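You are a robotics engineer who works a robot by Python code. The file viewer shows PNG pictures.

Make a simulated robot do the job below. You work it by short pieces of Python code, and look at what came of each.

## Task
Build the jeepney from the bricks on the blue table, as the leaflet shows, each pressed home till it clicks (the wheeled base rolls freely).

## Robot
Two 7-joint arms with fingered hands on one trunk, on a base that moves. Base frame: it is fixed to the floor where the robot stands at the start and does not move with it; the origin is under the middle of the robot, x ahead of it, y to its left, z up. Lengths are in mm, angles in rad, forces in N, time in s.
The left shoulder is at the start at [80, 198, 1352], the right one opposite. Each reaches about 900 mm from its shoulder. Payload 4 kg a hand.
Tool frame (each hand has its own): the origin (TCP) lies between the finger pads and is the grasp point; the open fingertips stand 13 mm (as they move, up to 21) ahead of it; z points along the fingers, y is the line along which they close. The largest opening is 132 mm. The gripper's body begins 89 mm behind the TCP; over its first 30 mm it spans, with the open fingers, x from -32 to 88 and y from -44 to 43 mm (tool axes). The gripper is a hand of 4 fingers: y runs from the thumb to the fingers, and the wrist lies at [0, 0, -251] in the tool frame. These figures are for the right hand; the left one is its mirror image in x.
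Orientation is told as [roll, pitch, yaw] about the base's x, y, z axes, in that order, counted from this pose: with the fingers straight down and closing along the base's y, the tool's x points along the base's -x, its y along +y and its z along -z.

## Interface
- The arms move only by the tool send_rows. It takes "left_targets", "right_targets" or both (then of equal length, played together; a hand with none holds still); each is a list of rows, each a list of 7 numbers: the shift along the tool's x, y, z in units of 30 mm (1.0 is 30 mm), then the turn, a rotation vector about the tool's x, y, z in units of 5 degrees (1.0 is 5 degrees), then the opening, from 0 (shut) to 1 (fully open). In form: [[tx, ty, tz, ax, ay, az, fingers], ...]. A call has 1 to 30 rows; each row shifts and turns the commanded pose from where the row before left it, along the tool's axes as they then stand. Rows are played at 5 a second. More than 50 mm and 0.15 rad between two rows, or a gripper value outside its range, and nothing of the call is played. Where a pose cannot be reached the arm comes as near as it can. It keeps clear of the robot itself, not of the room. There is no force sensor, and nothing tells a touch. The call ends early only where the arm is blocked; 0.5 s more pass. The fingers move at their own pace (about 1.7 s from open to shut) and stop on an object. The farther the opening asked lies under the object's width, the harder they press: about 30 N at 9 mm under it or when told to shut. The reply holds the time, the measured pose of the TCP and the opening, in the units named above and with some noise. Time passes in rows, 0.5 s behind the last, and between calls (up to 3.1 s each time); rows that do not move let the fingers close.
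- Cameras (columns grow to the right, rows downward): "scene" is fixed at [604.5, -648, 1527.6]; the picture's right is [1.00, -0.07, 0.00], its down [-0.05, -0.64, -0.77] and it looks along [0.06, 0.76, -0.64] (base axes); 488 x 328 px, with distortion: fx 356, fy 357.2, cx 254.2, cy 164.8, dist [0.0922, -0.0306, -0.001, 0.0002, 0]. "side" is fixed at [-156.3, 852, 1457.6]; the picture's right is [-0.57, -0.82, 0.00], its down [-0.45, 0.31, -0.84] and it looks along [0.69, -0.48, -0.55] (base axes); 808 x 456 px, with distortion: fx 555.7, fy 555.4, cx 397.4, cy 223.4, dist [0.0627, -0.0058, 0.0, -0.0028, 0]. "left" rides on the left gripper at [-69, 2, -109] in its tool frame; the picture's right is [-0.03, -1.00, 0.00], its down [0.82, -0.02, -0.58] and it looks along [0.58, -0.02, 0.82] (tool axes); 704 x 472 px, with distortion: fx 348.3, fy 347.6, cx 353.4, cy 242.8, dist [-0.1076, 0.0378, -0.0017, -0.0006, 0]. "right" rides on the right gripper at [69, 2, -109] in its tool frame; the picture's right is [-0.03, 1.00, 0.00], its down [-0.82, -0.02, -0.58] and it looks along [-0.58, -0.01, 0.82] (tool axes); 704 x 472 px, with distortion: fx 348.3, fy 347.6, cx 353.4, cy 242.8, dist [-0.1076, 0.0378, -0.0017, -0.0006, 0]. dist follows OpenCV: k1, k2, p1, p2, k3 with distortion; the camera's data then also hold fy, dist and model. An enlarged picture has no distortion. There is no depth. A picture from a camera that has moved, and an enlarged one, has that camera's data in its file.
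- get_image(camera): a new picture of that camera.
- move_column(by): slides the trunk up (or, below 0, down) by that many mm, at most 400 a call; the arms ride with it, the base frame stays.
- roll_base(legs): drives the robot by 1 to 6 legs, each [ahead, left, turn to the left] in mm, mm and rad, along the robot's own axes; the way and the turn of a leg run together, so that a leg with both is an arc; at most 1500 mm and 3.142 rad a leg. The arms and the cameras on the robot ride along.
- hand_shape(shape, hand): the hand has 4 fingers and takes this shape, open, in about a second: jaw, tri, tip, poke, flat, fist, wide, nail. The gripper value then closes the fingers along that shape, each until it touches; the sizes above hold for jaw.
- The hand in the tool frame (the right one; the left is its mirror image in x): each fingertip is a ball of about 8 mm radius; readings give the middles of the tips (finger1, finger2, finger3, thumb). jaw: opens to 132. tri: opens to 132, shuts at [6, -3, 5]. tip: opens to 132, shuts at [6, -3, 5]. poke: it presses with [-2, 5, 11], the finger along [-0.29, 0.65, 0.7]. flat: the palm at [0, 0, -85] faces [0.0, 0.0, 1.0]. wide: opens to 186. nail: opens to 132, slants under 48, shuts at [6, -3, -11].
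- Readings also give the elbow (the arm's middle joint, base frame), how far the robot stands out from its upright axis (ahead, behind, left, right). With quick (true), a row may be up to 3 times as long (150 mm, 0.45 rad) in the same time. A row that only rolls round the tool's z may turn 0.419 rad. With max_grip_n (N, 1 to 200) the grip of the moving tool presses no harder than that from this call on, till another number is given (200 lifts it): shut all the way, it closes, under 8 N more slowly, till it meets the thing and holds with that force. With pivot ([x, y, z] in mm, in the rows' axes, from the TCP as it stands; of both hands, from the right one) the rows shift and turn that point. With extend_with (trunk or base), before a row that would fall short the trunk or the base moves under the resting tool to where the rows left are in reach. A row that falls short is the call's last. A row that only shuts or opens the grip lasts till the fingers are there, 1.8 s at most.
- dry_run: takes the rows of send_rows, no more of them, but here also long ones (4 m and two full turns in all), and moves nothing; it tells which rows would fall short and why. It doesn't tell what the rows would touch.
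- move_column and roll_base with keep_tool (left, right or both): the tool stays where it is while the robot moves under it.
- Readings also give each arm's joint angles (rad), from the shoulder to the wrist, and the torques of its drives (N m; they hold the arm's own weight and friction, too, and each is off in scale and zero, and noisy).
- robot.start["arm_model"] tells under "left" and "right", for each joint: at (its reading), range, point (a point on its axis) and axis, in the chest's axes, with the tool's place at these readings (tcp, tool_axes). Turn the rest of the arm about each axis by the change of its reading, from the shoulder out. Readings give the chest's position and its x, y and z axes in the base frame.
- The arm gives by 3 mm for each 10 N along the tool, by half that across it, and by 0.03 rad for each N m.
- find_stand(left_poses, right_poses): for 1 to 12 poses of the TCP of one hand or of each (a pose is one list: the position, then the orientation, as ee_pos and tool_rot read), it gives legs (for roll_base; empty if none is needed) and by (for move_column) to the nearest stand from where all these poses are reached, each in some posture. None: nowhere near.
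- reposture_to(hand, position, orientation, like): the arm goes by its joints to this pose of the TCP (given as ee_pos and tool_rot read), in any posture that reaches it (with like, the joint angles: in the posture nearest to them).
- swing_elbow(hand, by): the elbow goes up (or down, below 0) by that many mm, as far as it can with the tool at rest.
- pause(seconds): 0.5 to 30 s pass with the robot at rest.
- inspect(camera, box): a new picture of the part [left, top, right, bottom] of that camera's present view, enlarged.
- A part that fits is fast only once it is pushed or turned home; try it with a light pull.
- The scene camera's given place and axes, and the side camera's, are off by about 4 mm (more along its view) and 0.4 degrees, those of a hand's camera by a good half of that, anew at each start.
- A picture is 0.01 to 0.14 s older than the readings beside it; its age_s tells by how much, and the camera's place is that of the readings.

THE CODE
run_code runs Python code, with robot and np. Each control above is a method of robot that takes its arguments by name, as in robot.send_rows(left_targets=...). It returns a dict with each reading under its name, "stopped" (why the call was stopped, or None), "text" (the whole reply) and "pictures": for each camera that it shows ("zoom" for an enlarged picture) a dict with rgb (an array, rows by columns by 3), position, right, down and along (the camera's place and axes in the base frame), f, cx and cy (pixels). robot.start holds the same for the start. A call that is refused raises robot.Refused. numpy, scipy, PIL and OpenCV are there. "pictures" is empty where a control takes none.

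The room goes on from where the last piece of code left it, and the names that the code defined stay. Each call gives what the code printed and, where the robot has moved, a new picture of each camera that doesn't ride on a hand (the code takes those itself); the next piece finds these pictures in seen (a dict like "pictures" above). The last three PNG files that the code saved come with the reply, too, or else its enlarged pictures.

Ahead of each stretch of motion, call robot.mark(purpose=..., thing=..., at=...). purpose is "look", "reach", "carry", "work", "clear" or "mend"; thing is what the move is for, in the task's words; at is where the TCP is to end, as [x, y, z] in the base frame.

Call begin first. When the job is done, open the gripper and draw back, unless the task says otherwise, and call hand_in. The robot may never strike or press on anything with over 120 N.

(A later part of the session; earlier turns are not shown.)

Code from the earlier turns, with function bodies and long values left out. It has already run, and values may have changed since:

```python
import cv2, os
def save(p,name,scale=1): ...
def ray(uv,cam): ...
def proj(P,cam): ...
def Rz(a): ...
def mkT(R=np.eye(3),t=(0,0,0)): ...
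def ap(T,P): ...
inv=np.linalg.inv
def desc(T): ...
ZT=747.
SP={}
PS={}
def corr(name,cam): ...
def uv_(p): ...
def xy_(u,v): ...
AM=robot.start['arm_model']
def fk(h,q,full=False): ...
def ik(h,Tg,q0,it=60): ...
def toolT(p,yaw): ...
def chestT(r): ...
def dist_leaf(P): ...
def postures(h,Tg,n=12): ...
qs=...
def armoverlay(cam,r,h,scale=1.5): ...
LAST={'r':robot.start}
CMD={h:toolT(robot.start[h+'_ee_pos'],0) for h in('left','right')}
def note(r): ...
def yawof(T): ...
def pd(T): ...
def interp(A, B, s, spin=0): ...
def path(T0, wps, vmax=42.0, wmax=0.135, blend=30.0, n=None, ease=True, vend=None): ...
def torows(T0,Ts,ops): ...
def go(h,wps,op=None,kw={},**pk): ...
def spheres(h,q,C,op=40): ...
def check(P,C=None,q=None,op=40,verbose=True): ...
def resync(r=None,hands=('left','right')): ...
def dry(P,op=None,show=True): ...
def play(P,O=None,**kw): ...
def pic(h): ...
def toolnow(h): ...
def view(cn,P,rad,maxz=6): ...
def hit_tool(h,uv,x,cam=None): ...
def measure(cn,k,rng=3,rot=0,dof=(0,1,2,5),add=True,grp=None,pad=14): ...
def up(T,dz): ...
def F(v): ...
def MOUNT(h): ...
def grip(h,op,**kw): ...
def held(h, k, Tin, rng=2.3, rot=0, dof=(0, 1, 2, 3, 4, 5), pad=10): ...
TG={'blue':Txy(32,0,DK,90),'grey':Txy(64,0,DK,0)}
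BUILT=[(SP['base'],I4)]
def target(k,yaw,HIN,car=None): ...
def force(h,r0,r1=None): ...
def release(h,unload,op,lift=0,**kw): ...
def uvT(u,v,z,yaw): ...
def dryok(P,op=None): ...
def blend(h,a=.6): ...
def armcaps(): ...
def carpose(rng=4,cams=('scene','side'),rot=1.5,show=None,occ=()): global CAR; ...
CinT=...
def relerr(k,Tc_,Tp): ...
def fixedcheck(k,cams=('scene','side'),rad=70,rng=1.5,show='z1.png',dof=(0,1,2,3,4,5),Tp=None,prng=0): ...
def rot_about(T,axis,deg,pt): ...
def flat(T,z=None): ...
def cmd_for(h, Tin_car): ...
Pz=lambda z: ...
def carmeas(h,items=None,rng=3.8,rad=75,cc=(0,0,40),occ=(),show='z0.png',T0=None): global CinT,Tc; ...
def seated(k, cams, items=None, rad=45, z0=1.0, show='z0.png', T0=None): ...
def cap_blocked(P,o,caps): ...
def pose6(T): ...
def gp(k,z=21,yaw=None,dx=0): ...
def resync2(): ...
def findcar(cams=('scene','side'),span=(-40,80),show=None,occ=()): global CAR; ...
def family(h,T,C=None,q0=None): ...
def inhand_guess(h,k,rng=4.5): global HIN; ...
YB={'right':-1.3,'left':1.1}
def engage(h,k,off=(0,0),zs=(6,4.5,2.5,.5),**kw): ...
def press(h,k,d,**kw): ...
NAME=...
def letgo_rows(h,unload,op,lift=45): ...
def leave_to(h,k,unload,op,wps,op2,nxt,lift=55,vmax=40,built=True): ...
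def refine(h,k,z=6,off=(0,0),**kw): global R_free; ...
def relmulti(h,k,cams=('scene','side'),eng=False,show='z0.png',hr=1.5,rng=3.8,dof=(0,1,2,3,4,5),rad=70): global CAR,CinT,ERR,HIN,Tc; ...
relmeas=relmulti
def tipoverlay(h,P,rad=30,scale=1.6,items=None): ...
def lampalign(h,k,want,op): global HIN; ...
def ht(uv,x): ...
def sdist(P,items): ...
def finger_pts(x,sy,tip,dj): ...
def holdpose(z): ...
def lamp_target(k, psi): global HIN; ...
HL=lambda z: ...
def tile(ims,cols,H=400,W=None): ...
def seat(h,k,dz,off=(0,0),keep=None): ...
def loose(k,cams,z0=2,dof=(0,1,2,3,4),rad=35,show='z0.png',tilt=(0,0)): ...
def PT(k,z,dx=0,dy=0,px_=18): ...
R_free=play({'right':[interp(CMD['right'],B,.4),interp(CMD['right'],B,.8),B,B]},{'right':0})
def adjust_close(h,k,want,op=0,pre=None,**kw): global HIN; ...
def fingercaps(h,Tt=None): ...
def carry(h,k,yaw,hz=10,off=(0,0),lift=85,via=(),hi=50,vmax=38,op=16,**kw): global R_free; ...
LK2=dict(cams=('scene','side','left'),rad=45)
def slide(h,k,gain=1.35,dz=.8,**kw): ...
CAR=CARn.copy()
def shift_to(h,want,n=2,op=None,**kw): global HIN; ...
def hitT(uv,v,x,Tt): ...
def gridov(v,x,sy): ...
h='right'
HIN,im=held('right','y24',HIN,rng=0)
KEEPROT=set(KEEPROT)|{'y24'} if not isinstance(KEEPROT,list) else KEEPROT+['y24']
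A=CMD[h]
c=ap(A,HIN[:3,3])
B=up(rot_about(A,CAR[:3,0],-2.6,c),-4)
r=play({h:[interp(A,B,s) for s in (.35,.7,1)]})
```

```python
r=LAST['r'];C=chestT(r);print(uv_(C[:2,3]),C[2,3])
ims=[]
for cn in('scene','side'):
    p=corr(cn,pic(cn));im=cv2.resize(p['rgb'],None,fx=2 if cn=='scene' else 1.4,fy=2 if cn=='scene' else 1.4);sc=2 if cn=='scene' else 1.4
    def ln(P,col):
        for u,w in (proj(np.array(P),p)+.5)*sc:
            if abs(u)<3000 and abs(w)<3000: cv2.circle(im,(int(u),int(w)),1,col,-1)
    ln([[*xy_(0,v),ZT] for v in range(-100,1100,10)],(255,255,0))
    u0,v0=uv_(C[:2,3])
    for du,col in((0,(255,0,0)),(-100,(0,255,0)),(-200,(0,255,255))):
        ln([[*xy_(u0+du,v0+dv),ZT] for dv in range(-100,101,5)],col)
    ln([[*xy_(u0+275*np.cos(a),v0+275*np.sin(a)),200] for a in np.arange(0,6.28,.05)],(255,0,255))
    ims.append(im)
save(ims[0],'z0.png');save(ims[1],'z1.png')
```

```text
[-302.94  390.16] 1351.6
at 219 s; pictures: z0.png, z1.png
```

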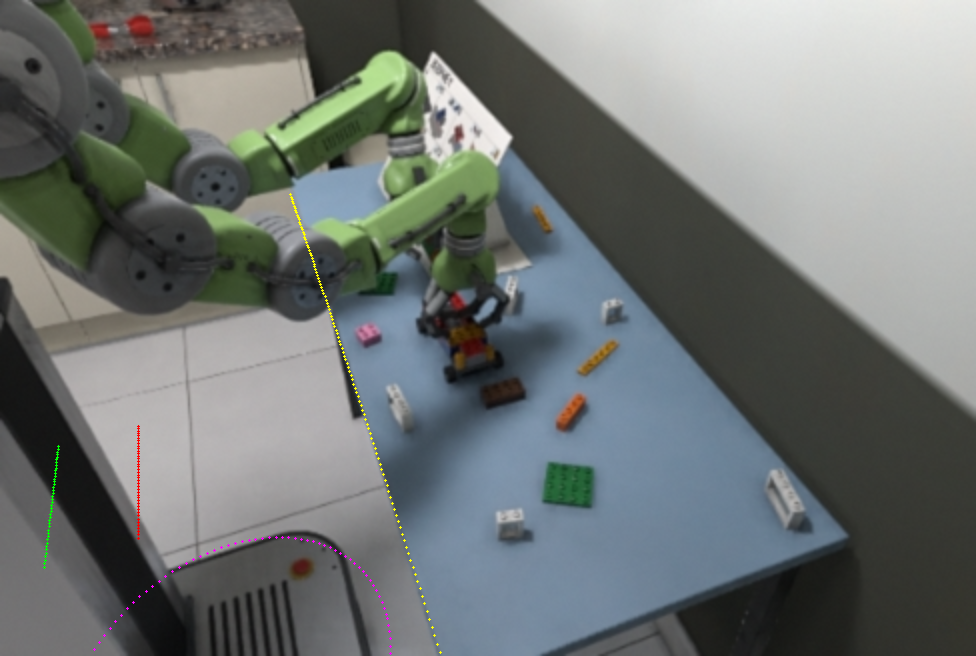

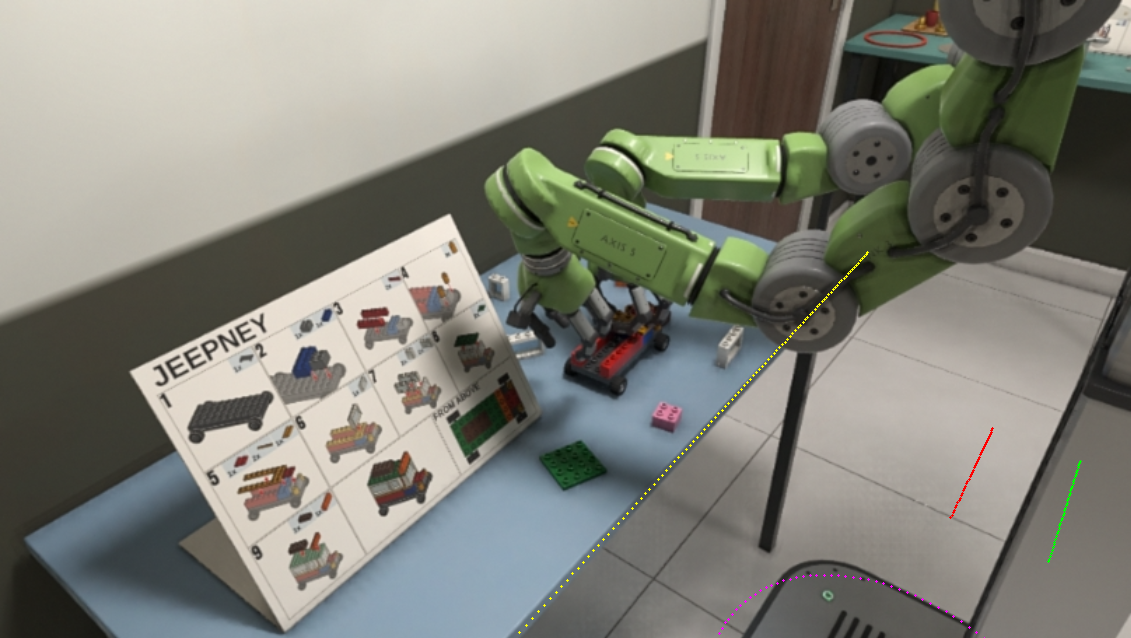

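```python
def chest_at(u,z,v=None):
    C=chestT(LAST['r']).copy();v=uv_(C[:2,3])[1] if v is None else v;C[:2,3]=xy_(u,v);C[2,3]=z;return C
qL=np.array(LAST['r']['left_joint angles']);qR=np.array(LAST['r']['right_joint angles'])
G6b=gp('y6b',-1.4,desc(PS['y6b'])[5]-180);G6a=gp('y6a',-1.4)
print(pd(G6b),pd(G6a))
import copy
for u0 in(-60,-30,0):
  for zc in (1400,1428):
    C=chest_at(u0,zc);du=u0+303
    L0=uvT(174+du,510,940+zc-1351,-250);R0_=uvT(108+du,367,870+zc-1351,46)
    q0={'left':ik('left',inv(C)@L0,qL,200)[0],'right':ik('right',inv(C)@R0_,qR,200)[0]}
    P={'left':path(L0,[up(G6b,170),G6b]),'right':path(R0_,[up(G6a,60),G6a])}
    n=max(len(v) for v in P.values());P={k:v+[v[-1]]*(n-len(v)) for k,v in P.items()}
    print(u0,zc,end=' ');q=check(P,C=C,q=q0,op=30)
    _,pp,_=fk('left',q['left'],True);print('   elbow',uv_(ap(C,pp[3])[:2]),ap(C,pp[3])[2],'wrist',uv_(ap(C,pp[5])[:2]),ap(C,pp[5])[2])
```

```text
[758.12 615.41 747.4    0.     0.   101.06] [803.72 187.39 747.4    0.     0.    46.49]
-60 1400 {'leaf': -4.27, 'wall': 20.33, 'arms': 81.6, 'ik': 55.36, 'j7': 2.97} {'left': array([ 0.35,  0.52, -0.12,  1.01,  0.46, -1.73, -2.97]), 'right': array([-0.45,  0.13,  0.19,  1.09,  2.63,  1.68,  1.01])}
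   elbow [189.64 649.32] 1113.5865498461371 wrist [466.98 750.88] 1028.996671202157
-60 1428 {'leaf': 27.16, 'wall': 22.19, 'arms': 82.28, 'ik': 93.77, 'j7': 2.97} {'left': array([ 0.38,  0.48, -0.25,  1.3 ,  0.57, -1.89, -2.97]), 'right': array([-0.45,  0.19,  0.12,  1.  ,  2.69,  1.55,  1.07])}
   elbow [160.42 643.71] 1124.6818776944951 wrist [442.11 757.08] 1077.9638106352686
-30 1400 {'leaf': 6.37, 'wall': 21.52, 'arms': 82.8, 'ik': 76.94, 'j7': 2.97} {'left': array([ 0.42,  0.42, -0.25,  1.45,  0.64, -2.01, -2.97]), 'right': array([-0.49,  0.02,  0.22,  1.19,  2.62,  1.72,  1.03])}
   elbow [170.83 641.37] 1087.8986677292232 wrist [450.48 766.69] 1066.1065363442879
-30 1428 {'leaf': 35.89, 'wall': 21.75, 'arms': 83.05, 'ik': 105.61, 'j7': 2.97} {'left': array([ 0.43,  0.27, -0.01,  1.37,  0.66, -2.03, -2.97]), 'right': array([-0.49,  0.08,  0.15,  1.1 ,  2.67,  1.59,  1.09])}
   elbow [161.62 637.89] 1113.643724106802 wrist [440.95 764.68] 1096.7909640788223
0 1400 {'leaf': -5.22, 'wall': 11.8, 'arms': 84.04, 'ik': 63.62, 'j7': 2.97} {'left': array([ 0.43,  0.37, -0.23,  1.45,  0.61, -1.98, -2.97]), 'right': array([-0.53, -0.07,  0.24,  1.28,  2.61,  1.74,  1.06])}
   elbow [187.08 636.17] 1081.9619876977974 wrist [465.06 763.25] 1050.8929811093258
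0 1428 {'leaf': 2.24, 'wall': 9.96, 'arms': 83.81, 'ik': 62.13, 'j7': 2.97} {'left': array([ 0.38,  0.51, -0.42,  1.31,  0.44, -1.73, -2.97]), 'right': array([-0.53, -0.02,  0.17,  1.2 ,  2.66,  1.62,  1.12])}
   elbow [203.4 635.7] 1117.9869099448788 wrist [477.8  743.55] 1031.6520333578492
at 219 s; pictures: none, as the robot has not moved
```

```python
G6b=gp('y6b',-1.4)
qL2=qL.copy();qL2[6]+=3
for u0 in(-90,-60,-30,0):
  for zc in (1400,1428):
    C=chest_at(u0,zc);du=u0+303
    L0=uvT(174+du,530,940+zc-1351,-79);R0_=uvT(108+du,300,870+zc-1351,46)
    q0={'left':ik('left',inv(C)@L0,qL2,200)[0],'right':ik('right',inv(C)@R0_,qR,200)[0]}
    P={'left':path(L0,[up(G6b,170),G6b]),'right':path(R0_,[up(G6a,60),G6a])}
    n=max(len(v) for v in P.values());P={k:v+[v[-1]]*(n-len(v)) for k,v in P.items()}
    print(u0,zc,end=' ');q=check(P,C=C,q=q0,op=30)
    _,pp,_=fk('left',q['left'],True);print('   elbow',uv_(ap(C,pp[3])[:2]),ap(C,pp[3])[2],'wrist',uv_(ap(C,pp[5])[:2]),ap(C,pp[5])[2])
print(spheres('left',qL,chestT(LAST['r'])).round())
```

```text
-90 1400 {'leaf': 17.15, 'wall': 21.42, 'arms': 109.54, 'ik': 17.37, 'j7': 1.18} {'left': array([ 0.4 ,  0.91, -0.2 ,  0.31,  0.33, -1.2 , -0.19]), 'right': array([-0.42,  0.24,  0.14,  0.98,  2.65,  1.64,  1.  ])}
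   elbow [237.04 692.1 ] 1193.3791069830888 wrist [460.09 786.62] 1004.4416233922989
-90 1428 {'leaf': 18.09, 'wall': 21.43, 'arms': 109.44, 'ik': 32.31, 'j7': 1.18} {'left': array([ 0.4 ,  0.81, -0.17,  0.41,  0.33, -1.22, -0.19]), 'right': array([-0.42,  0.32,  0.06,  0.87,  2.71,  1.49,  1.06])}
   elbow [220.32 684.99] 1199.710720174434 wrist [446.98 781.06] 1015.9374279252013
-60 1400 {'leaf': -6.33, 'wall': 21.42, 'arms': 111.76, 'ik': 0.02, 'j7': 1.18} {'left': array([ 0.43,  0.67, -0.16,  0.7 ,  0.41, -1.43, -0.13]), 'right': array([-0.45,  0.13,  0.19,  1.09,  2.63,  1.68,  1.01])}
   elbow [218.21 677.01] 1140.375010687714 wrist [466.57 789.37] 998.7070196564783
-60 1428 {'leaf': 22.02, 'wall': 21.42, 'arms': 109.91, 'ik': 6.09, 'j7': 1.18} {'left': array([ 0.43,  1.08, -0.38,  0.11,  0.25, -0.94, -0.29]), 'right': array([-0.45,  0.19,  0.11,  1.  ,  2.69,  1.55,  1.07])}
   elbow [277.52 703.92] 1243.8162523386623 wrist [456.76 784.93] 1007.8297275334803
-30 1400 {'leaf': -18.32, 'wall': 21.42, 'arms': 112.28, 'ik': 0.03, 'j7': 1.18} {'left': array([ 0.45,  0.5 , -0.1 ,  0.91,  0.46, -1.56, -0.11]), 'right': array([-0.49,  0.02,  0.22,  1.19,  2.62,  1.72,  1.03])}
   elbow [209.58 664.72] 1111.7939266214537 wrist [466.58 789.38] 998.6982591216868
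-30 1428 {'leaf': -0.15, 'wall': 21.42, 'arms': 110.47, 'ik': 0.03, 'j7': 1.18} {'left': array([ 0.45,  0.6 , -0.16,  0.73,  0.39, -1.38, -0.18]), 'right': array([-0.49,  0.08,  0.15,  1.1 ,  2.67,  1.59,  1.08])}
   elbow [227.22 673.29] 1152.3686033202698 wrist [466.58 789.37] 998.7044350241084
0 1400 {'leaf': -23.97, 'wall': 11.82, 'arms': 112.94, 'ik': 0.03, 'j7': 1.19} {'left': array([ 0.48,  0.37, -0.06,  1.06,  0.49, -1.64, -0.1 ]), 'right': array([-0.53, -0.07,  0.24,  1.28,  2.61,  1.74,  1.06])}
   elbow [207.81 654.12] 1094.2254794103712 wrist [466.58 789.38] 998.6973642370508
0 1428 {'leaf': -10.36, 'wall': 11.74, 'arms': 111.11, 'ik': 0.02, 'j7': 1.18} {'left': array([ 0.48,  0.43, -0.11,  0.92,  0.43, -1.49, -0.17]), 'right': array([-0.53, -0.02,  0.17,  1.2 ,  2.66,  1.62,  1.12])}
   elbow [219.79 660.39] 1128.4589937117998 wrist [466.58 789.38] 998.698175239612
[[ 150.  205. 1184.   62.]
 [ 182.  226. 1142.   62.]
 [ 215.  246. 1099.   62.]
 [ 247.  267. 1056.   62.]
 [ 334.  322. 1049.   42.]
 [ 355.  336. 1057.   42.]
 [ 376.  349. 1064.   42.]
 [ 397.  363. 1071.   42.]
 [ 418.  376. 1079.   42.]
 [ 439.  389. 1086.   42.]
 [ 460.  403. 1093.   42.]
 [ 481.  416. 1101.   42.]
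 [ 502.  429. 1108.   42.]
 [ 502.  429. 1108.   52.]
 [ 506.  418. 1074.   42.]
 [ 511.  407. 1041.   38.]
 [ 515.  396. 1008.   42.]
 [ 519.  384.  975.   48.]
 [ 503.  426.  964.   16.]
 [ 494.  449.  955.   24.]
 [ 553.  373.  861.    8.]
 [ 554.  383.  884.   11.]
 [ 554.  392.  908.   12.]
 [ 548.  399.  931.   12.]
 [ 500.  354.  861.    8.]
 [ 493.  360.  884.   11.]
 [ 487.  367.  908.   12.]
 [ 488.  376.  931.   12.]
 [ 565.  342.  873.    8.]
 [ 566.  351.  897.   11.]
 [ 566.  360.  920.   12.]
 [ 559.  367.  944.   12.]
 [ 512.  322.  873.    8.]
 [ 505.  328.  897.   11.]
 [ 499.  335.  920.   12.]
 [ 500.  345.  944.   12.]]
at 219 s; pictures: none, as the robot has not moved
```

```python
print(qL,qR);print(np.array(AM['left']['range']).T)
def chest_uvh(u,v,hd,z):
    return mkT(Rz(np.radians(hd))[:3,:3]@chestT(LAST['r'])[:3,:3],[*xy_(u,v),z])
def clear1(h,q,C):
    S=spheres(h,q,C,30);d=dist_leaf(S[:,:3])-S[:,3];return d.min().round(1),int(d.argmin())
def fam(h,T,C,q0,j3s):
    rg=list(AM[h]['range'][2]);q=q0.copy()
    for j3 in j3s:
        AM[h]['range'][2]=[j3-.03,j3+.0301];q[2]=j3
        q,e=ik(h,inv(C)@T,q,200);_,pp,_=fk(h,q,True);E=ap(C,pp[3])
        print('  ',q,'e',round(float(e),3),'elbow',np.round(uv_(E[:2])),E[2].round(),'leaf',clear1(h,q,C))
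    AM[h]['range'][2]=rg
print('left u0=-30');fam('left',G6b,chest_at(-30,1428),np.array([.45,.6,-.16,.73,.39,-1.38,-.18]),[-.16,.2,.6,1,1.4,1.8])
fam('left',G6b,chest_at(-30,1428),np.array([.45,.6,-.16,.73,.39,-1.38,-.18]),[-.5,-.9,-1.3,-1.7])
for (u,v,hd) in((-10,579,30),(-20,560,30),(-20,540,35),(-30,600,25)):
    print('right',u,v,hd);fam('right',G6b@mkT(Rz(np.pi)[:3,:3]),chest_uvh(u,v,hd,1428),np.array([-.45,.6,.16,.73,2.7,1.4,0.]),[-.2,.1,.4])
```

```text
[ 0.26 -0.08  0.6   1.34  1.32 -2.47 -2.28] [-0.57  0.35  0.37  0.86  2.53  1.99 -0.15]
[[-1.87 -1.15 -0.45  0.03 -2.86 -2.86 -3.  ]
 [ 1.87  2.16  1.66  2.57  2.86  2.86  3.  ]]
left u0=-30
   [ 0.45  0.6  -0.16  0.73  0.39 -1.38 -0.18] e 0.0 elbow [227. 673.] 1152.0 leaf (np.float64(-0.2), 7)
   [ 0.45  0.47  0.2   0.43  0.36 -1.3  -0.2 ] e 0.0 elbow [237. 678.] 1169.0 leaf (np.float64(8.0), 7)
   [ 0.45  0.34  0.6   0.06  0.31 -1.15 -0.25] e 0.041 elbow [241. 680.] 1200.0 leaf (np.float64(18.3), 8)
   [ 0.45  0.01  1.    0.06  0.32 -1.18 -0.24] e 0.155 elbow [197. 658.] 1202.0 leaf (np.float64(12.5), 9)
   [ 0.45 -0.34  1.4   0.06  0.32 -1.16 -0.25] e 0.316 elbow [147. 634.] 1220.0 leaf (np.float64(3.4), 14)
   [ 0.45 -0.72  1.8   0.06  0.3  -1.1  -0.27] e 0.51 elbow [ 98. 610.] 1254.0 leaf (np.float64(-23.4), 15)
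   [ 0.45  0.79 -0.5   0.84  0.38 -1.34 -0.19] e 0.0 elbow [231. 675.] 1160.0 leaf (np.float64(3.5), 7)
   [ 0.45  1.16 -0.9   0.69  0.3  -1.11 -0.27] e 0.036 elbow [258. 688.] 1209.0 leaf (np.float64(26.1), 8)
   [ 0.45  1.51 -1.3   0.61  0.24 -0.94 -0.33] e 0.112 elbow [262. 690.] 1260.0 leaf (np.float64(38.8), 10)
   [ 0.45  1.62 -1.7   0.99  0.26 -1.04 -0.31] e 0.255 elbow [220. 670.] 1266.0 leaf (np.float64(32.1), 13)
right -10 579 30
   [-0.31  0.6  -0.2   0.77  2.75  1.39  0.56] e 0.0 elbow [287. 591.] 1149.0 leaf (np.float64(12.2), 6)
   [-0.31  0.48  0.1   0.57  2.76  1.35  0.57] e 0.0 elbow [291. 594.] 1158.0 leaf (np.float64(16.9), 6)
   [-0.31  0.47  0.4   0.11  2.83  1.15  0.64] e 0.0 elbow [310. 616.] 1198.0 leaf (np.float64(36.5), 7)
right -20 560 30
   [-0.33  0.79 -0.2   0.43  2.81  1.19  0.64] e 0.0 elbow [307. 609.] 1190.0 leaf (np.float64(33.4), 7)
   [-0.33  0.67  0.1   0.2   2.83  1.14  0.66] e 0.009 elbow [311. 613.] 1202.0 leaf (np.float64(38.0), 7)
   [-0.33  0.51  0.4   0.07  2.83  1.12  0.67] e 0.043 elbow [303. 605.] 1207.0 leaf (np.float64(36.4), 8)
right -20 540 35
   [-0.26  0.74 -0.2   0.53  2.79  1.25  0.64] e 0.0 elbow [306. 598.] 1178.0 leaf (np.float64(29.5), 7)
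   [-0.26  0.67  0.1   0.2   2.83  1.14  0.68] e 0.002 elbow [317. 612.] 1201.0 leaf (np.float64(39.7), 7)
   [-0.26  0.5   0.4   0.07  2.83  1.12  0.69] e 0.036 elbow [309. 603.] 1206.0 leaf (np.float64(38.3), 8)
right -30 600 25
   [-0.34  0.73 -0.2   0.53  2.79  1.26  0.54] e 0.0 elbow [288. 614.] 1177.0 leaf (np.float64(23.8), 7)
   [-0.34  0.67  0.1   0.2   2.83  1.14  0.58] e 0.002 elbow [301. 627.] 1201.0 leaf (np.float64(34.8), 7)
   [-0.34  0.5   0.4   0.07  2.83  1.12  0.59] e 0.035 elbow [293. 619.] 1206.0 leaf (np.float64(33.3), 8)
at 219 s; pictures: none, as the robot has not moved
```

```python
r=LAST['r'];C=chestT(r)
def sphov(cn,P,rad,hs=('left','right'),sc=1.4):
    v,_=view(cn,P,rad);im=cv2.resize(v['rgb'],None,fx=sc,fy=sc)
    for h_ in hs:
        for s in spheres(h_,np.array(LAST['r'][h_+'_joint angles']),chestT(LAST['r'])):
            if s[3]<30: continue
            c=s[:3];d=c-v['position'];d/=np.linalg.norm(d);a=np.cross(d,[0,0,1.]);a/=np.linalg.norm(a);b=np.cross(d,a)
            Q=c+s[3]*(np.cos(np.arange(60)*np.pi/30)[:,None]*a+np.sin(np.arange(60)*np.pi/30)[:,None]*b)
            for u,w in (proj(Q,v)+.5)*sc-.5:
                if abs(u)<5000 and abs(w)<5000: cv2.circle(im,(int(u),int(w)),1,(255,255,0),-1)
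    Q=np.array([[*xy_(341,vv),1013] for vv in range(644,1064,8)]+[[*xy_(188+153*s,644),749+264*s] for s in np.linspace(0,1,30)])
    for u,w in (proj(Q,v)+.5)*sc-.5:
        if abs(u)<5000 and abs(w)<5000: cv2.circle(im,(int(u),int(w)),1,(255,0,0),-1)
    return im
save(sphov('side',[*xy_(100,600),1020],190),'z0.png');save(sphov('scene',[*xy_(130,500),1020],200,sc=2),'z1.png')
p=corr('side',pic('side'));o=p['position'];d=np.atleast_2d(ray(np.array([[768/1.4,551/1.4]]),p))[0];Q=o+d*(-o[2]/d[2]);print('leg foot',uv_(Q[:2]))
print([dist_leaf(np.array([[*xy_(341,800),1013+z]])) for z in(0,20,50)],dist_leaf(np.array([[*xy_(400,800),1013]])))
```

```text
leg foot [29.07 17.74]
[array([6.16]), array([21.59]), array([51.18])] [59.07]
at 219 s; pictures: z0.png, z1.png
```

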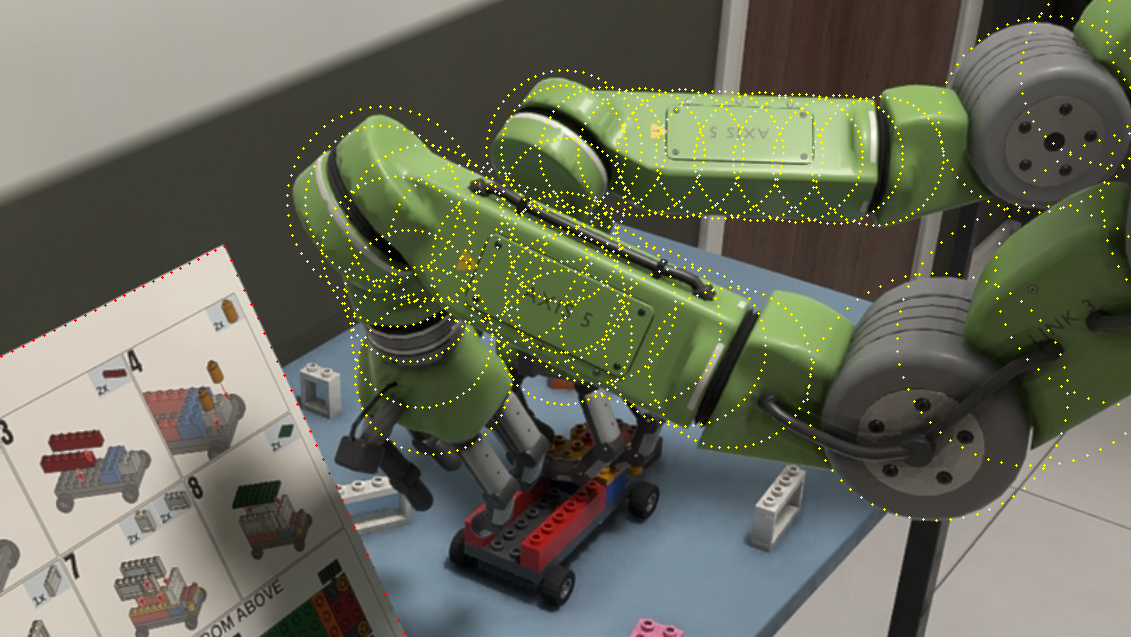

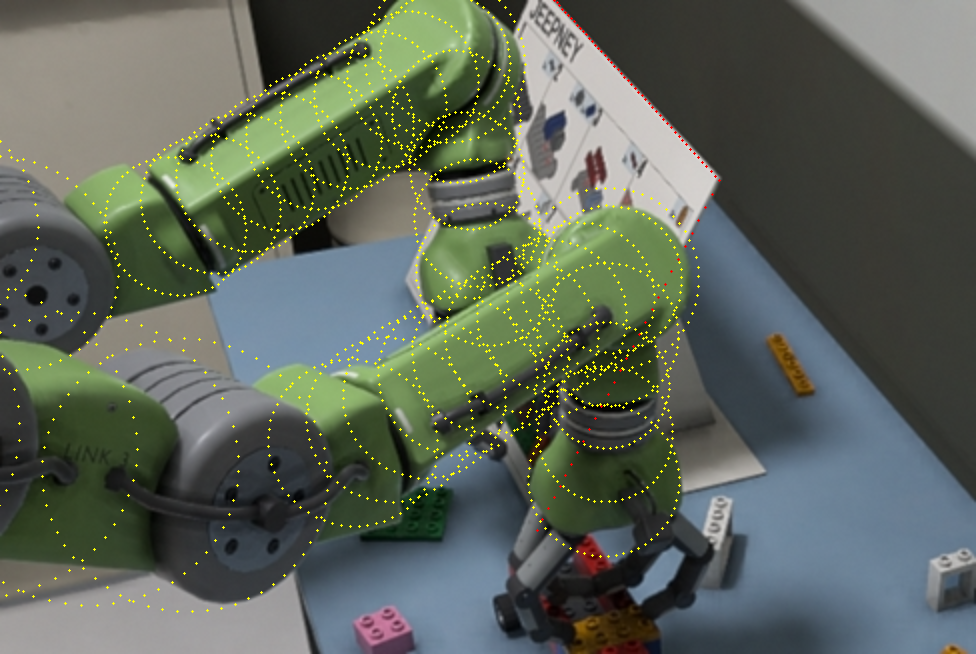

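```python
for u0,v0 in((-5,335),(-5,345),(-5,355),(10,320),(10,330),(10,340),(-20,355),(-20,365)):
    C=chest_at(u0,1430,v0);du=u0+303
    L0=uvT(174+du,530+v0-390,940+79,-79);q=ik('left',inv(C)@L0,qL2,200)[0];out=[]
    for T in path(L0,[up(G6b,170),up(G6b,60)])+[up(G6b,z) for z in (45,30,20,10,5,0)]:
        q,e=ik('left',inv(C)@T,q,100);out.append(clear1('left',q,C)[0])
    _,pp,_=fk('left',q,True)
    print(u0,v0,np.array(out[-12:]).round(),'e',round(float(e),4),q[1:4],'dist',np.linalg.norm(pp[5]-pp[1]).round(1))
```

```text
-5 335 [82. 78. 65. 44. 32. 26. 19. 14. 11.  9.  8.  9.] e 0.0 [ 0.66 -0.19  0.65] dist 637.7
-5 345 [82. 77. 63. 43. 30. 24. 17. 11.  8.  6.  5.  4.] e 0.0 [ 0.61 -0.17  0.71] dist 633.8
-5 355 [81. 76. 61. 41. 28. 22. 15.  9.  6.  3.  2.  1.] e 0.0 [ 0.57 -0.16  0.76] dist 629.9
10 320 [77. 75. 61. 42. 30. 26. 19. 13. 10.  8.  8.  8.] e 0.0 [ 0.62 -0.18  0.7 ] dist 634.9
10 330 [78. 75. 62. 42. 29. 24. 17. 11.  8.  5.  4.  4.] e 0.0 [ 0.58 -0.17  0.75] dist 630.7
10 340 [78. 74. 60. 40. 28. 22. 15.  9.  5.  2.  1.  1.] e 0.0 [ 0.54 -0.15  0.8 ] dist 626.6
-20 355 [80. 78. 64. 45. 31. 26. 19. 13. 10.  9.  8.  9.] e 0.0 [ 0.67 -0.19  0.62] dist 639.4
-20 365 [80. 78. 63. 43. 30. 24. 17. 11.  8.  6.  5.  5.] e 0.0 [ 0.63 -0.17  0.68] dist 635.7
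at 219 s; pictures: none, as the robot has not moved
```

```python
rg=list(AM['left']['range'][2])
for u0,v0 in((-10,330),(-15,335),(-20,335),(-25,335),(-30,335),(-35,335)):
  for mode in(0,1):
    C=chest_at(u0,1430,v0);du=u0+303
    L0=uvT(174+du,530+v0-390,940+79,-79);q=ik('left',inv(C)@L0,qL2,200)[0];out=[]
    for T in path(L0,[up(G6b,170),up(G6b,90)]): q,e=ik('left',inv(C)@T,q,100)
    if mode:
        AM['left']['range'][2]=[.75,.8];q[2]=.77;q,e=ik('left',inv(C)@T,q,200);AM['left']['range'][2]=list(rg);qs=q[1:4].copy()
    for T in [up(G6b,z) for z in (90,75,60,45,30,20,10,5,0)]:
        q,e=ik('left',inv(C)@T,q,100);out.append(clear1('left',q,C)[0])
    _,pp,_=fk('left',q,True)
    print(u0,v0,mode,np.array(out).round(),'e',round(float(e),4),q[1:4],'dist',np.linalg.norm(pp[5]-pp[1]).round(1),qs if mode else '')
```

```text
-10 330 0 [42. 35. 28. 22. 16. 14. 13. 14. 15.] e 0.0 [ 0.73 -0.21  0.55] dist 642.8 
-10 330 1 [68. 58. 49. 41. 34. 30. 27. 26. 26.] e 0.0001 [0.65 0.09 0.24] dist 642.8 [0.19 0.77 0.37]
-15 335 0 [43. 35. 28. 22. 17. 15. 14. 14. 17.] e 0.0001 [ 0.75 -0.22  0.52] dist 643.9 
-15 335 1 [68. 58. 50. 42. 35. 31. 28. 27. 26.] e 0.0 [0.69 0.05 0.24] dist 644.0 [0.2  0.77 0.35]
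-20 335 0 [44. 36. 30. 23. 19. 17. 17. 19. 28.] e 0.0005 [ 0.84 -0.21  0.33] dist 646.9 
-20 335 1 [70. 60. 51. 43. 36. 33. 30. 30. 28.] e 0.0005 [ 0.84 -0.21  0.33] dist 646.9 [0.22 0.77 0.3 ]
-25 335 0 [45. 38. 31. 25. 21. 20. 22. 31. 40.] e 0.0118 [ 1.   -0.3   0.14] dist 642.3 
-25 335 1 [72. 62. 53. 45. 38. 35. 32. 31. 15.] e 0.0119 [ 0.69 -0.12  0.51] dist 642.4 [0.26 0.77 0.25]
-30 335 0 [46. 39. 32. 27. 24. 23. 32. 41. 42.] e 0.0232 [ 1.08 -0.38  0.1 ] dist 637.8 
-30 335 1 [74. 65. 56. 48. 41. 37. 34. 44. 42.] e 0.0226 [ 1.09 -0.41  0.13] dist 638.0 [0.29 0.77 0.19]
-35 335 0 [48. 41. 34. 29. 26. 28. 21. 33. 23.] e 0.0459 [ 0.79 -0.15  0.36] dist 646.4 
-35 335 1 [78. 68. 59. 50. 43. 39. 18. 14. 12.] e 0.0332 [ 0.62 -0.02  0.53] dist 638.3 [0.33 0.77 0.11]
at 219 s; pictures: none, as the robot has not moved
```

```python
h='right';A0=CMD[h];c=ap(A0,HIN[:3,3]);A=up(rot_about(A0,CAR[:3,0],1.0,c),12.3)
Ts=[interp(A0,A,s) for s in(.35,.65,.88,1)]+[A]*5+[up(A,4),up(A,12),up(A,28)];ops=[0]*4+[56]*8
robot.mark(purpose='clear',thing=NAME['y24'],at=F(Ts[-1][:3,3]))
r=play({h:Ts},{h:ops});print(r['right_fingertips'])
BUILT.append((SP['y24'],TG['y24']));carpose(rng=4)
rel=loose('y24',('scene','side','right','left'),z0=.5,rad=50)
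```

```text
right at [585.   214.9  836.8    3.44  -1.2  111.21] err [ 0.04 -0.52  0.69  0.08 -0.08 -0.22] w 53.5 t 223.5
[[18.1, 34.7, -5.2], [-18.2, 34.8, -6.6], [-18.4, -36.0, -5.9], [18.4, -36.0, -4.7]]
car [579.48 226.02 -69.19] moved [ 3.26 -0.26  0.16] 1.31
scene 1.25; side 1.36; right 1.33; left 1.6; y24 [ 0.01  0.01  0.28  0.62  0.08 -0.  ] 1.47
at 223 s; pictures: scene, side, z0.png
```

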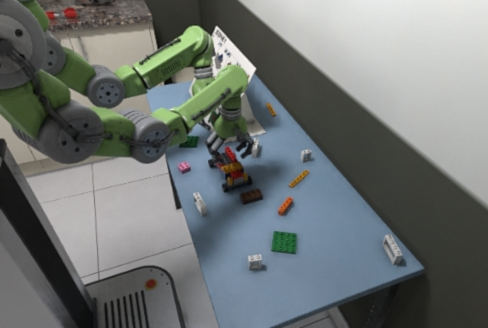

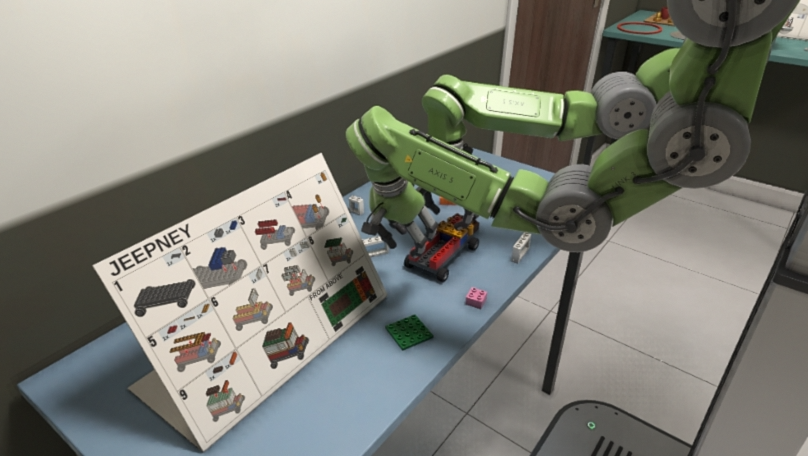

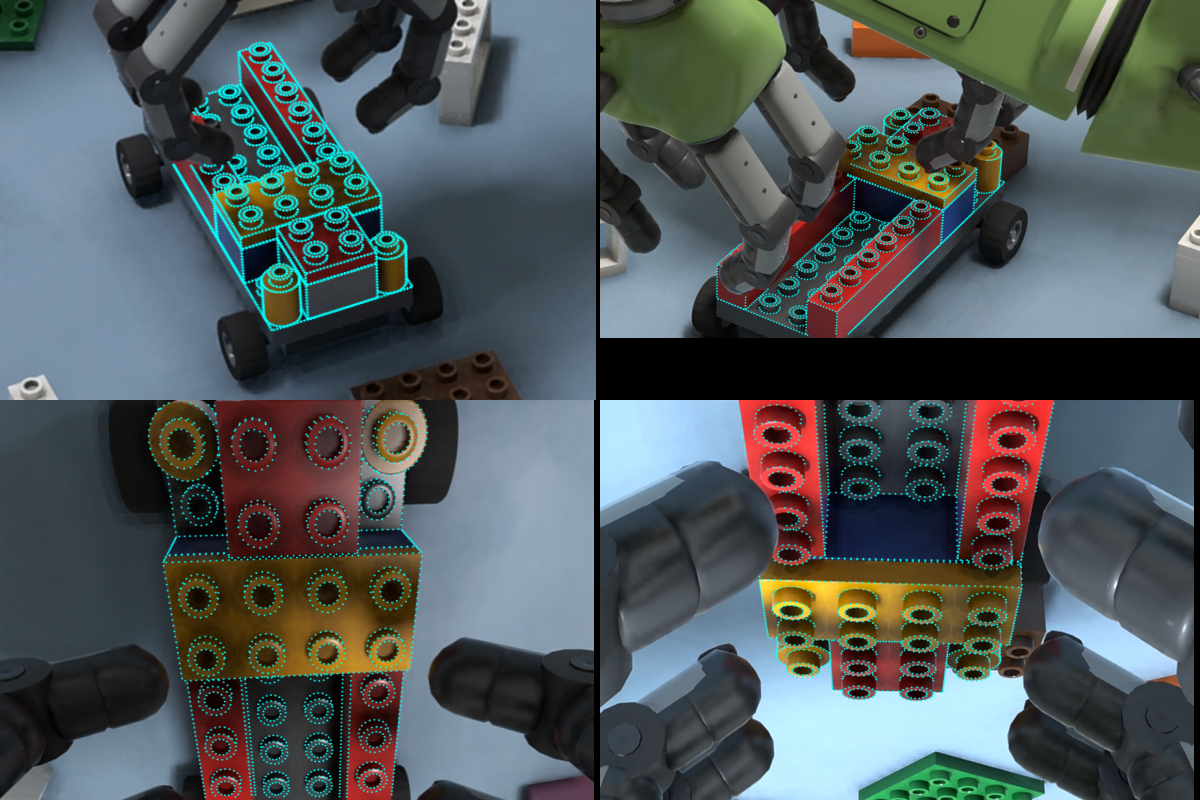

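```python
def gam(im,g=.6): return (255*(im/255.)**g).astype(np.uint8)
ims=[gam(view('left',ap(CAR,[16,0,52]),12)[0]['rgb']),gam(view('right',ap(CAR,[48,24,52]),10)[0]['rgb']),gam(view('right',ap(CAR,[48,-24,52]),10)[0]['rgb']),gam(view('scene',ap(CAR,[48,0,52]),10)[0]['rgb'])]
save(tile(ims,2,560,840),'z0.png')
```

```text
at 223 s; pictures: z0.png
```

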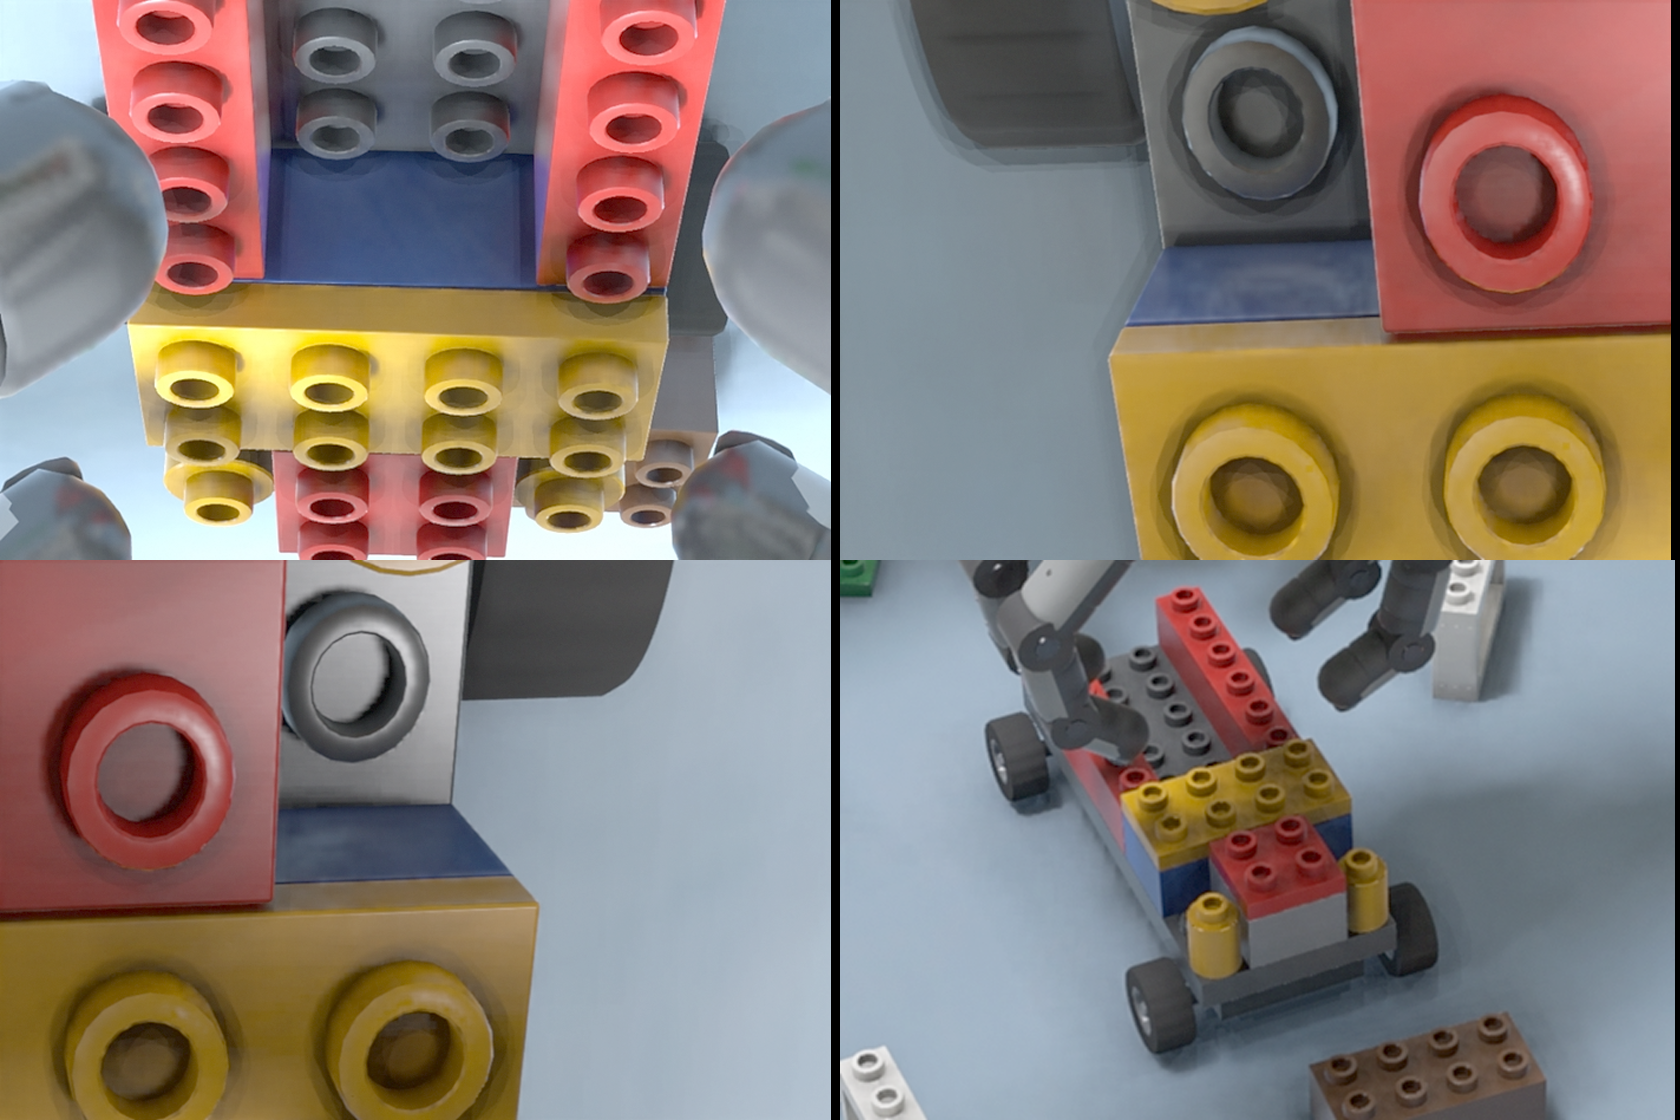

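```python
carmeas('right',cc=(32,0,50),show=None)
def toppose(h,X,Y,Z,yaw,px):  # tool pose with the finger plane px over car point (X,Y), TCP at car height Z
    return CMD[h]@CinT@toolT([X,Y,Z],yaw)@mkT(t=(-px,-YB[h],0))
A=CMD[h];S=lambda z: toppose('right',32,10,z,180,18.8)
Ps=[S(z) for z in (79,74,69,66,66,63,60,57.4,54.8,52.2,49.6,47)]
Ps[0]=interp(A,Ps[0],.4);Ps[1]=interp(A,Ps[1],.8)
robot.mark(purpose='work',thing=NAME['y24'],at=F(S(58)[:3,3]))
R_free=play({h:Ps[:5]},{h:0},max_grip_n=25);print(R_free['right_fingertips'])
carmeas('right',cc=(32,0,50),show='z0.png')
```

```text
car moved [-1.5   1.    0.58  0.11 -0.1   0.12] 1.38 tool in car [  12.87   -0.94   88.56    3.57   -1.26 -179.63]
right at [593.   220.4  813.5    0.06   0.29 111.21] err [-1.17  1.84 -0.08  0.27  0.16  0.15] w 22.1 t 225.0
[[17.7, 16.6, -9.8], [-18.0, 16.9, -10.6], [-18.2, -17.2, -10.6], [19.2, -21.4, -10.2]]
car moved [-1.45  1.69  0.21  0.06  0.08  0.01] 1.27 tool in car [  12.21   10.08   65.72    0.16    0.41 -179.61]
at 225 s; pictures: scene, side, z0.png
```

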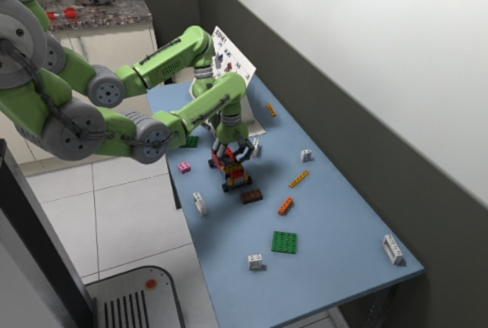

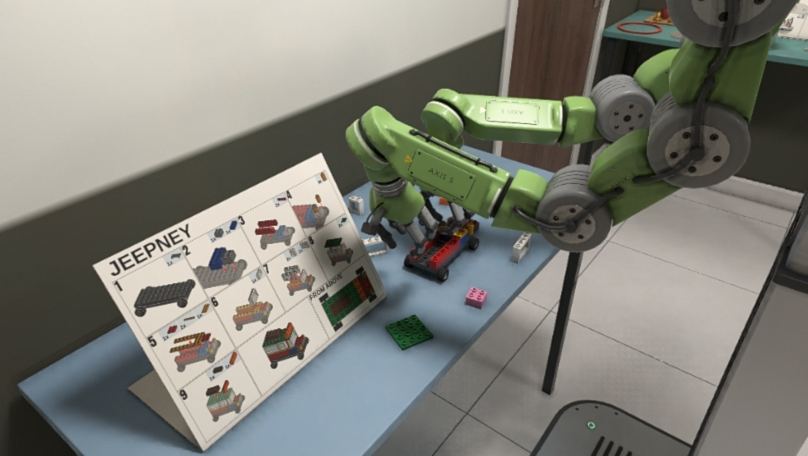

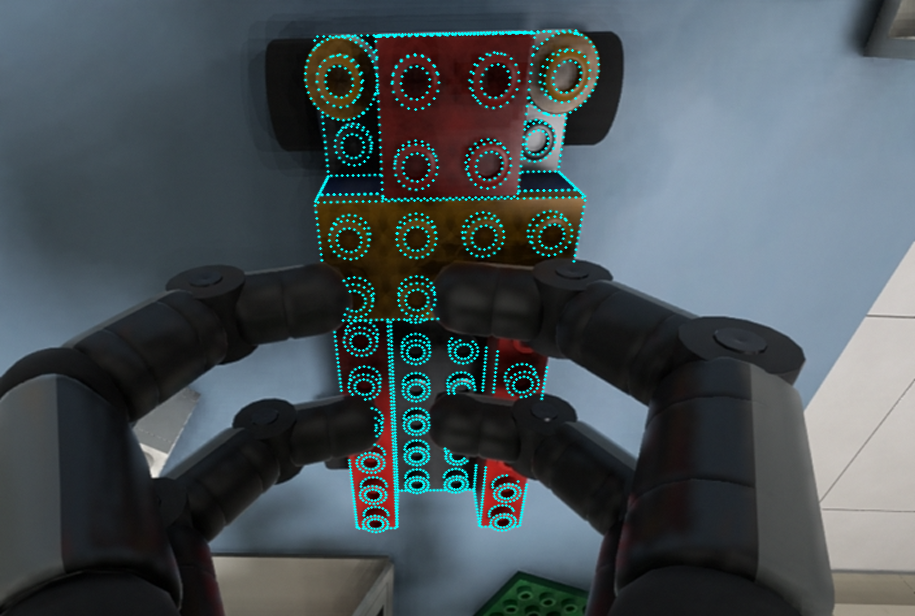

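```python
r=play({h:[S(66),S(66),S(66),S(64),S(62),S(59.5),S(57),S(54.5),S(52),S(49.5),S(47.5)]},{h:0});print(r['right_fingertips'],force(h,R_free))
carpose(rng=3);rel=loose('y24',('scene','side','right','left'),z0=.3,rad=50)
save(gam(view('left',ap(CAR,[16,0,52]),12)[0]['rgb']),'z1.png')
```

```text
right at [593.5  221.4  805.2   -0.29   0.11 110.64] err [ 0.2   4.13  9.85  0.09  0.4  -0.04] w 0.1 t 228.2
[[17.9, 3.6, -12.7], [-18.3, 4.2, -10.6], [-17.5, -5.4, -11.2], [18.7, -6.2, -13.0]] [ 12.68  13.12 -35.28]
car [578.8  227.74 -69.18] moved [-1.85 -0.03  0.02] 1.14
scene 1.07; side 1.28; right 1.2; left 1.4; y24 [-0.08 -0.04  0.   -0.04  0.02  0.  ] 1.0
at 228 s; pictures: scene, side, z0.png, z1.png
```

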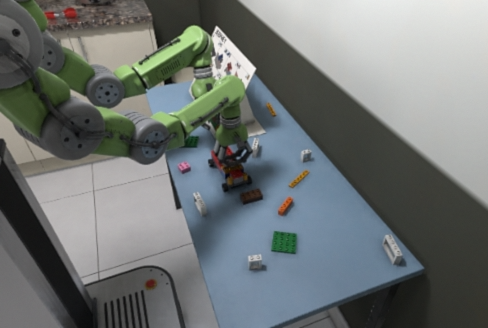

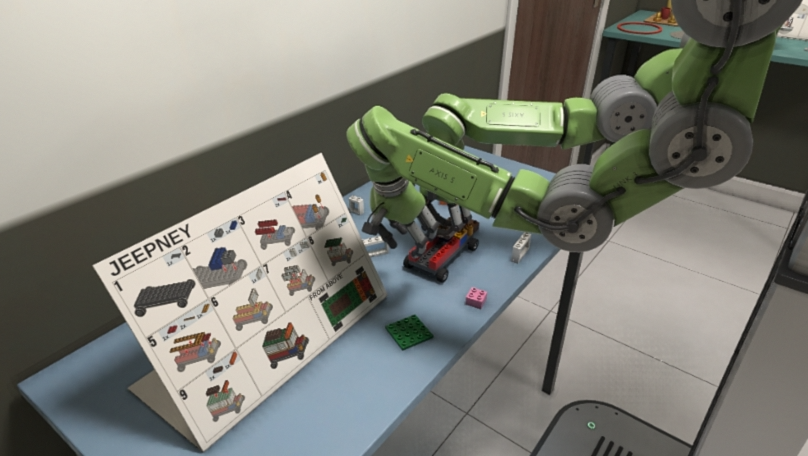

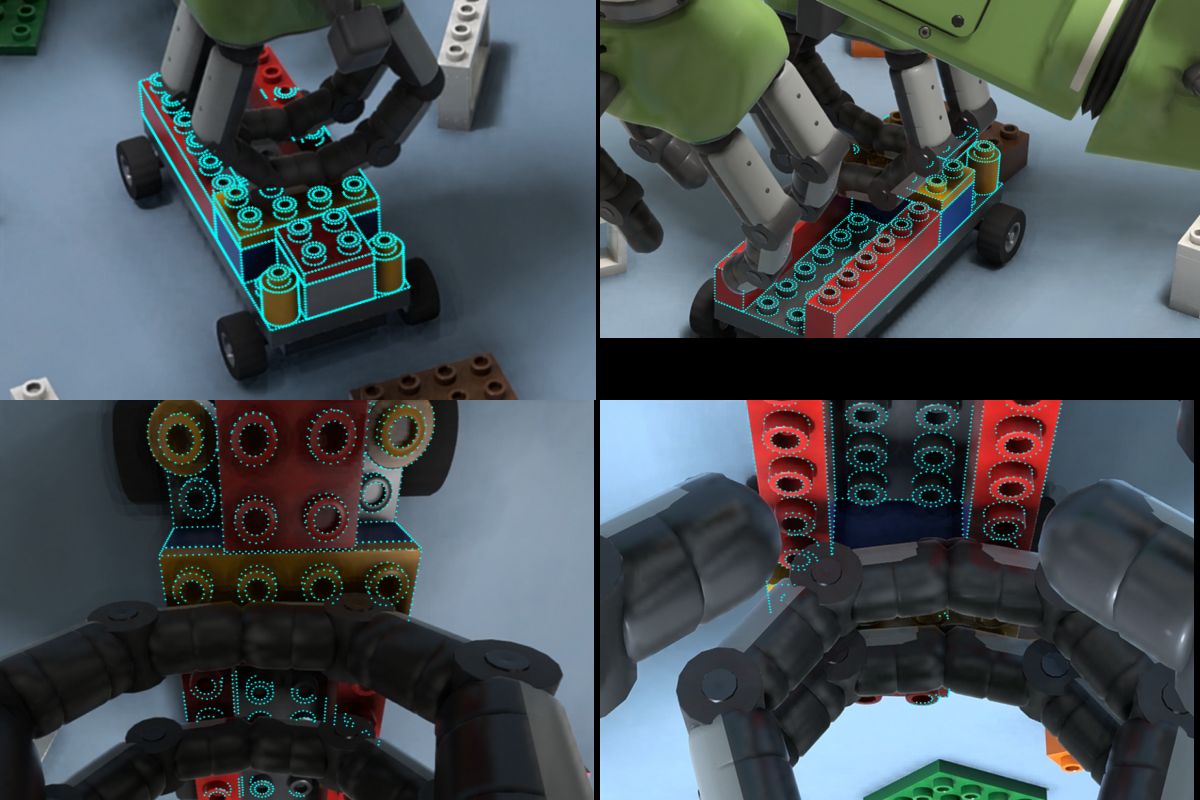

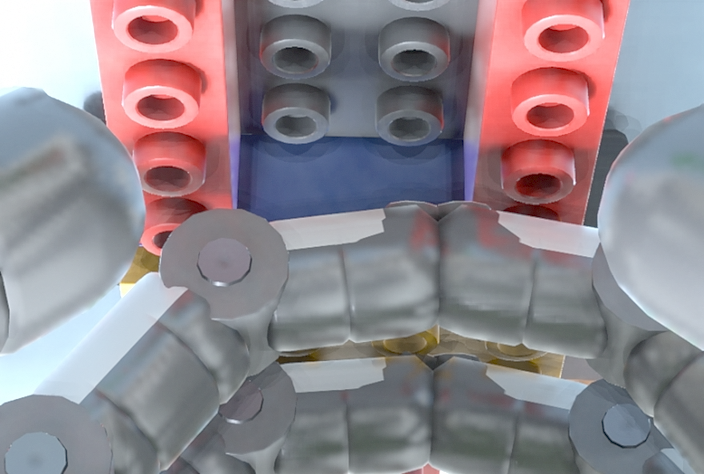

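```python
robot.mark(purpose='clear',thing=NAME['y24'],at=F(S(90)[:3,3]))
r=play({h:[S(z) for z in(51,54.5,57.5,59.5,61,62.5,66,75,92)]},{h:[0]*7+[30]})
carpose(rng=4);rel=loose('y24',('scene','side','right','left'),z0=.3,rad=50)
save(gam(view('left',ap(CAR,[16,0,52]),12)[0]['rgb']),'z1.png',1.2)
```

```text
right at [591.7  216.3  821.8   -0.52  -0.63 110.35] err [-0.54  0.82  0.2   0.02  0.07  0.06] w 28.6 t 231.2
car [579.82 225.38 -69.14] moved [2.58 0.11 0.03] 1.23
scene 1.17; side 1.32; right 1.26; left 1.53; y24 [-0.    0.03  0.01  0.16  0.11  0.  ] 1.25
at 231 s; pictures: scene, side, z0.png, z1.png
```

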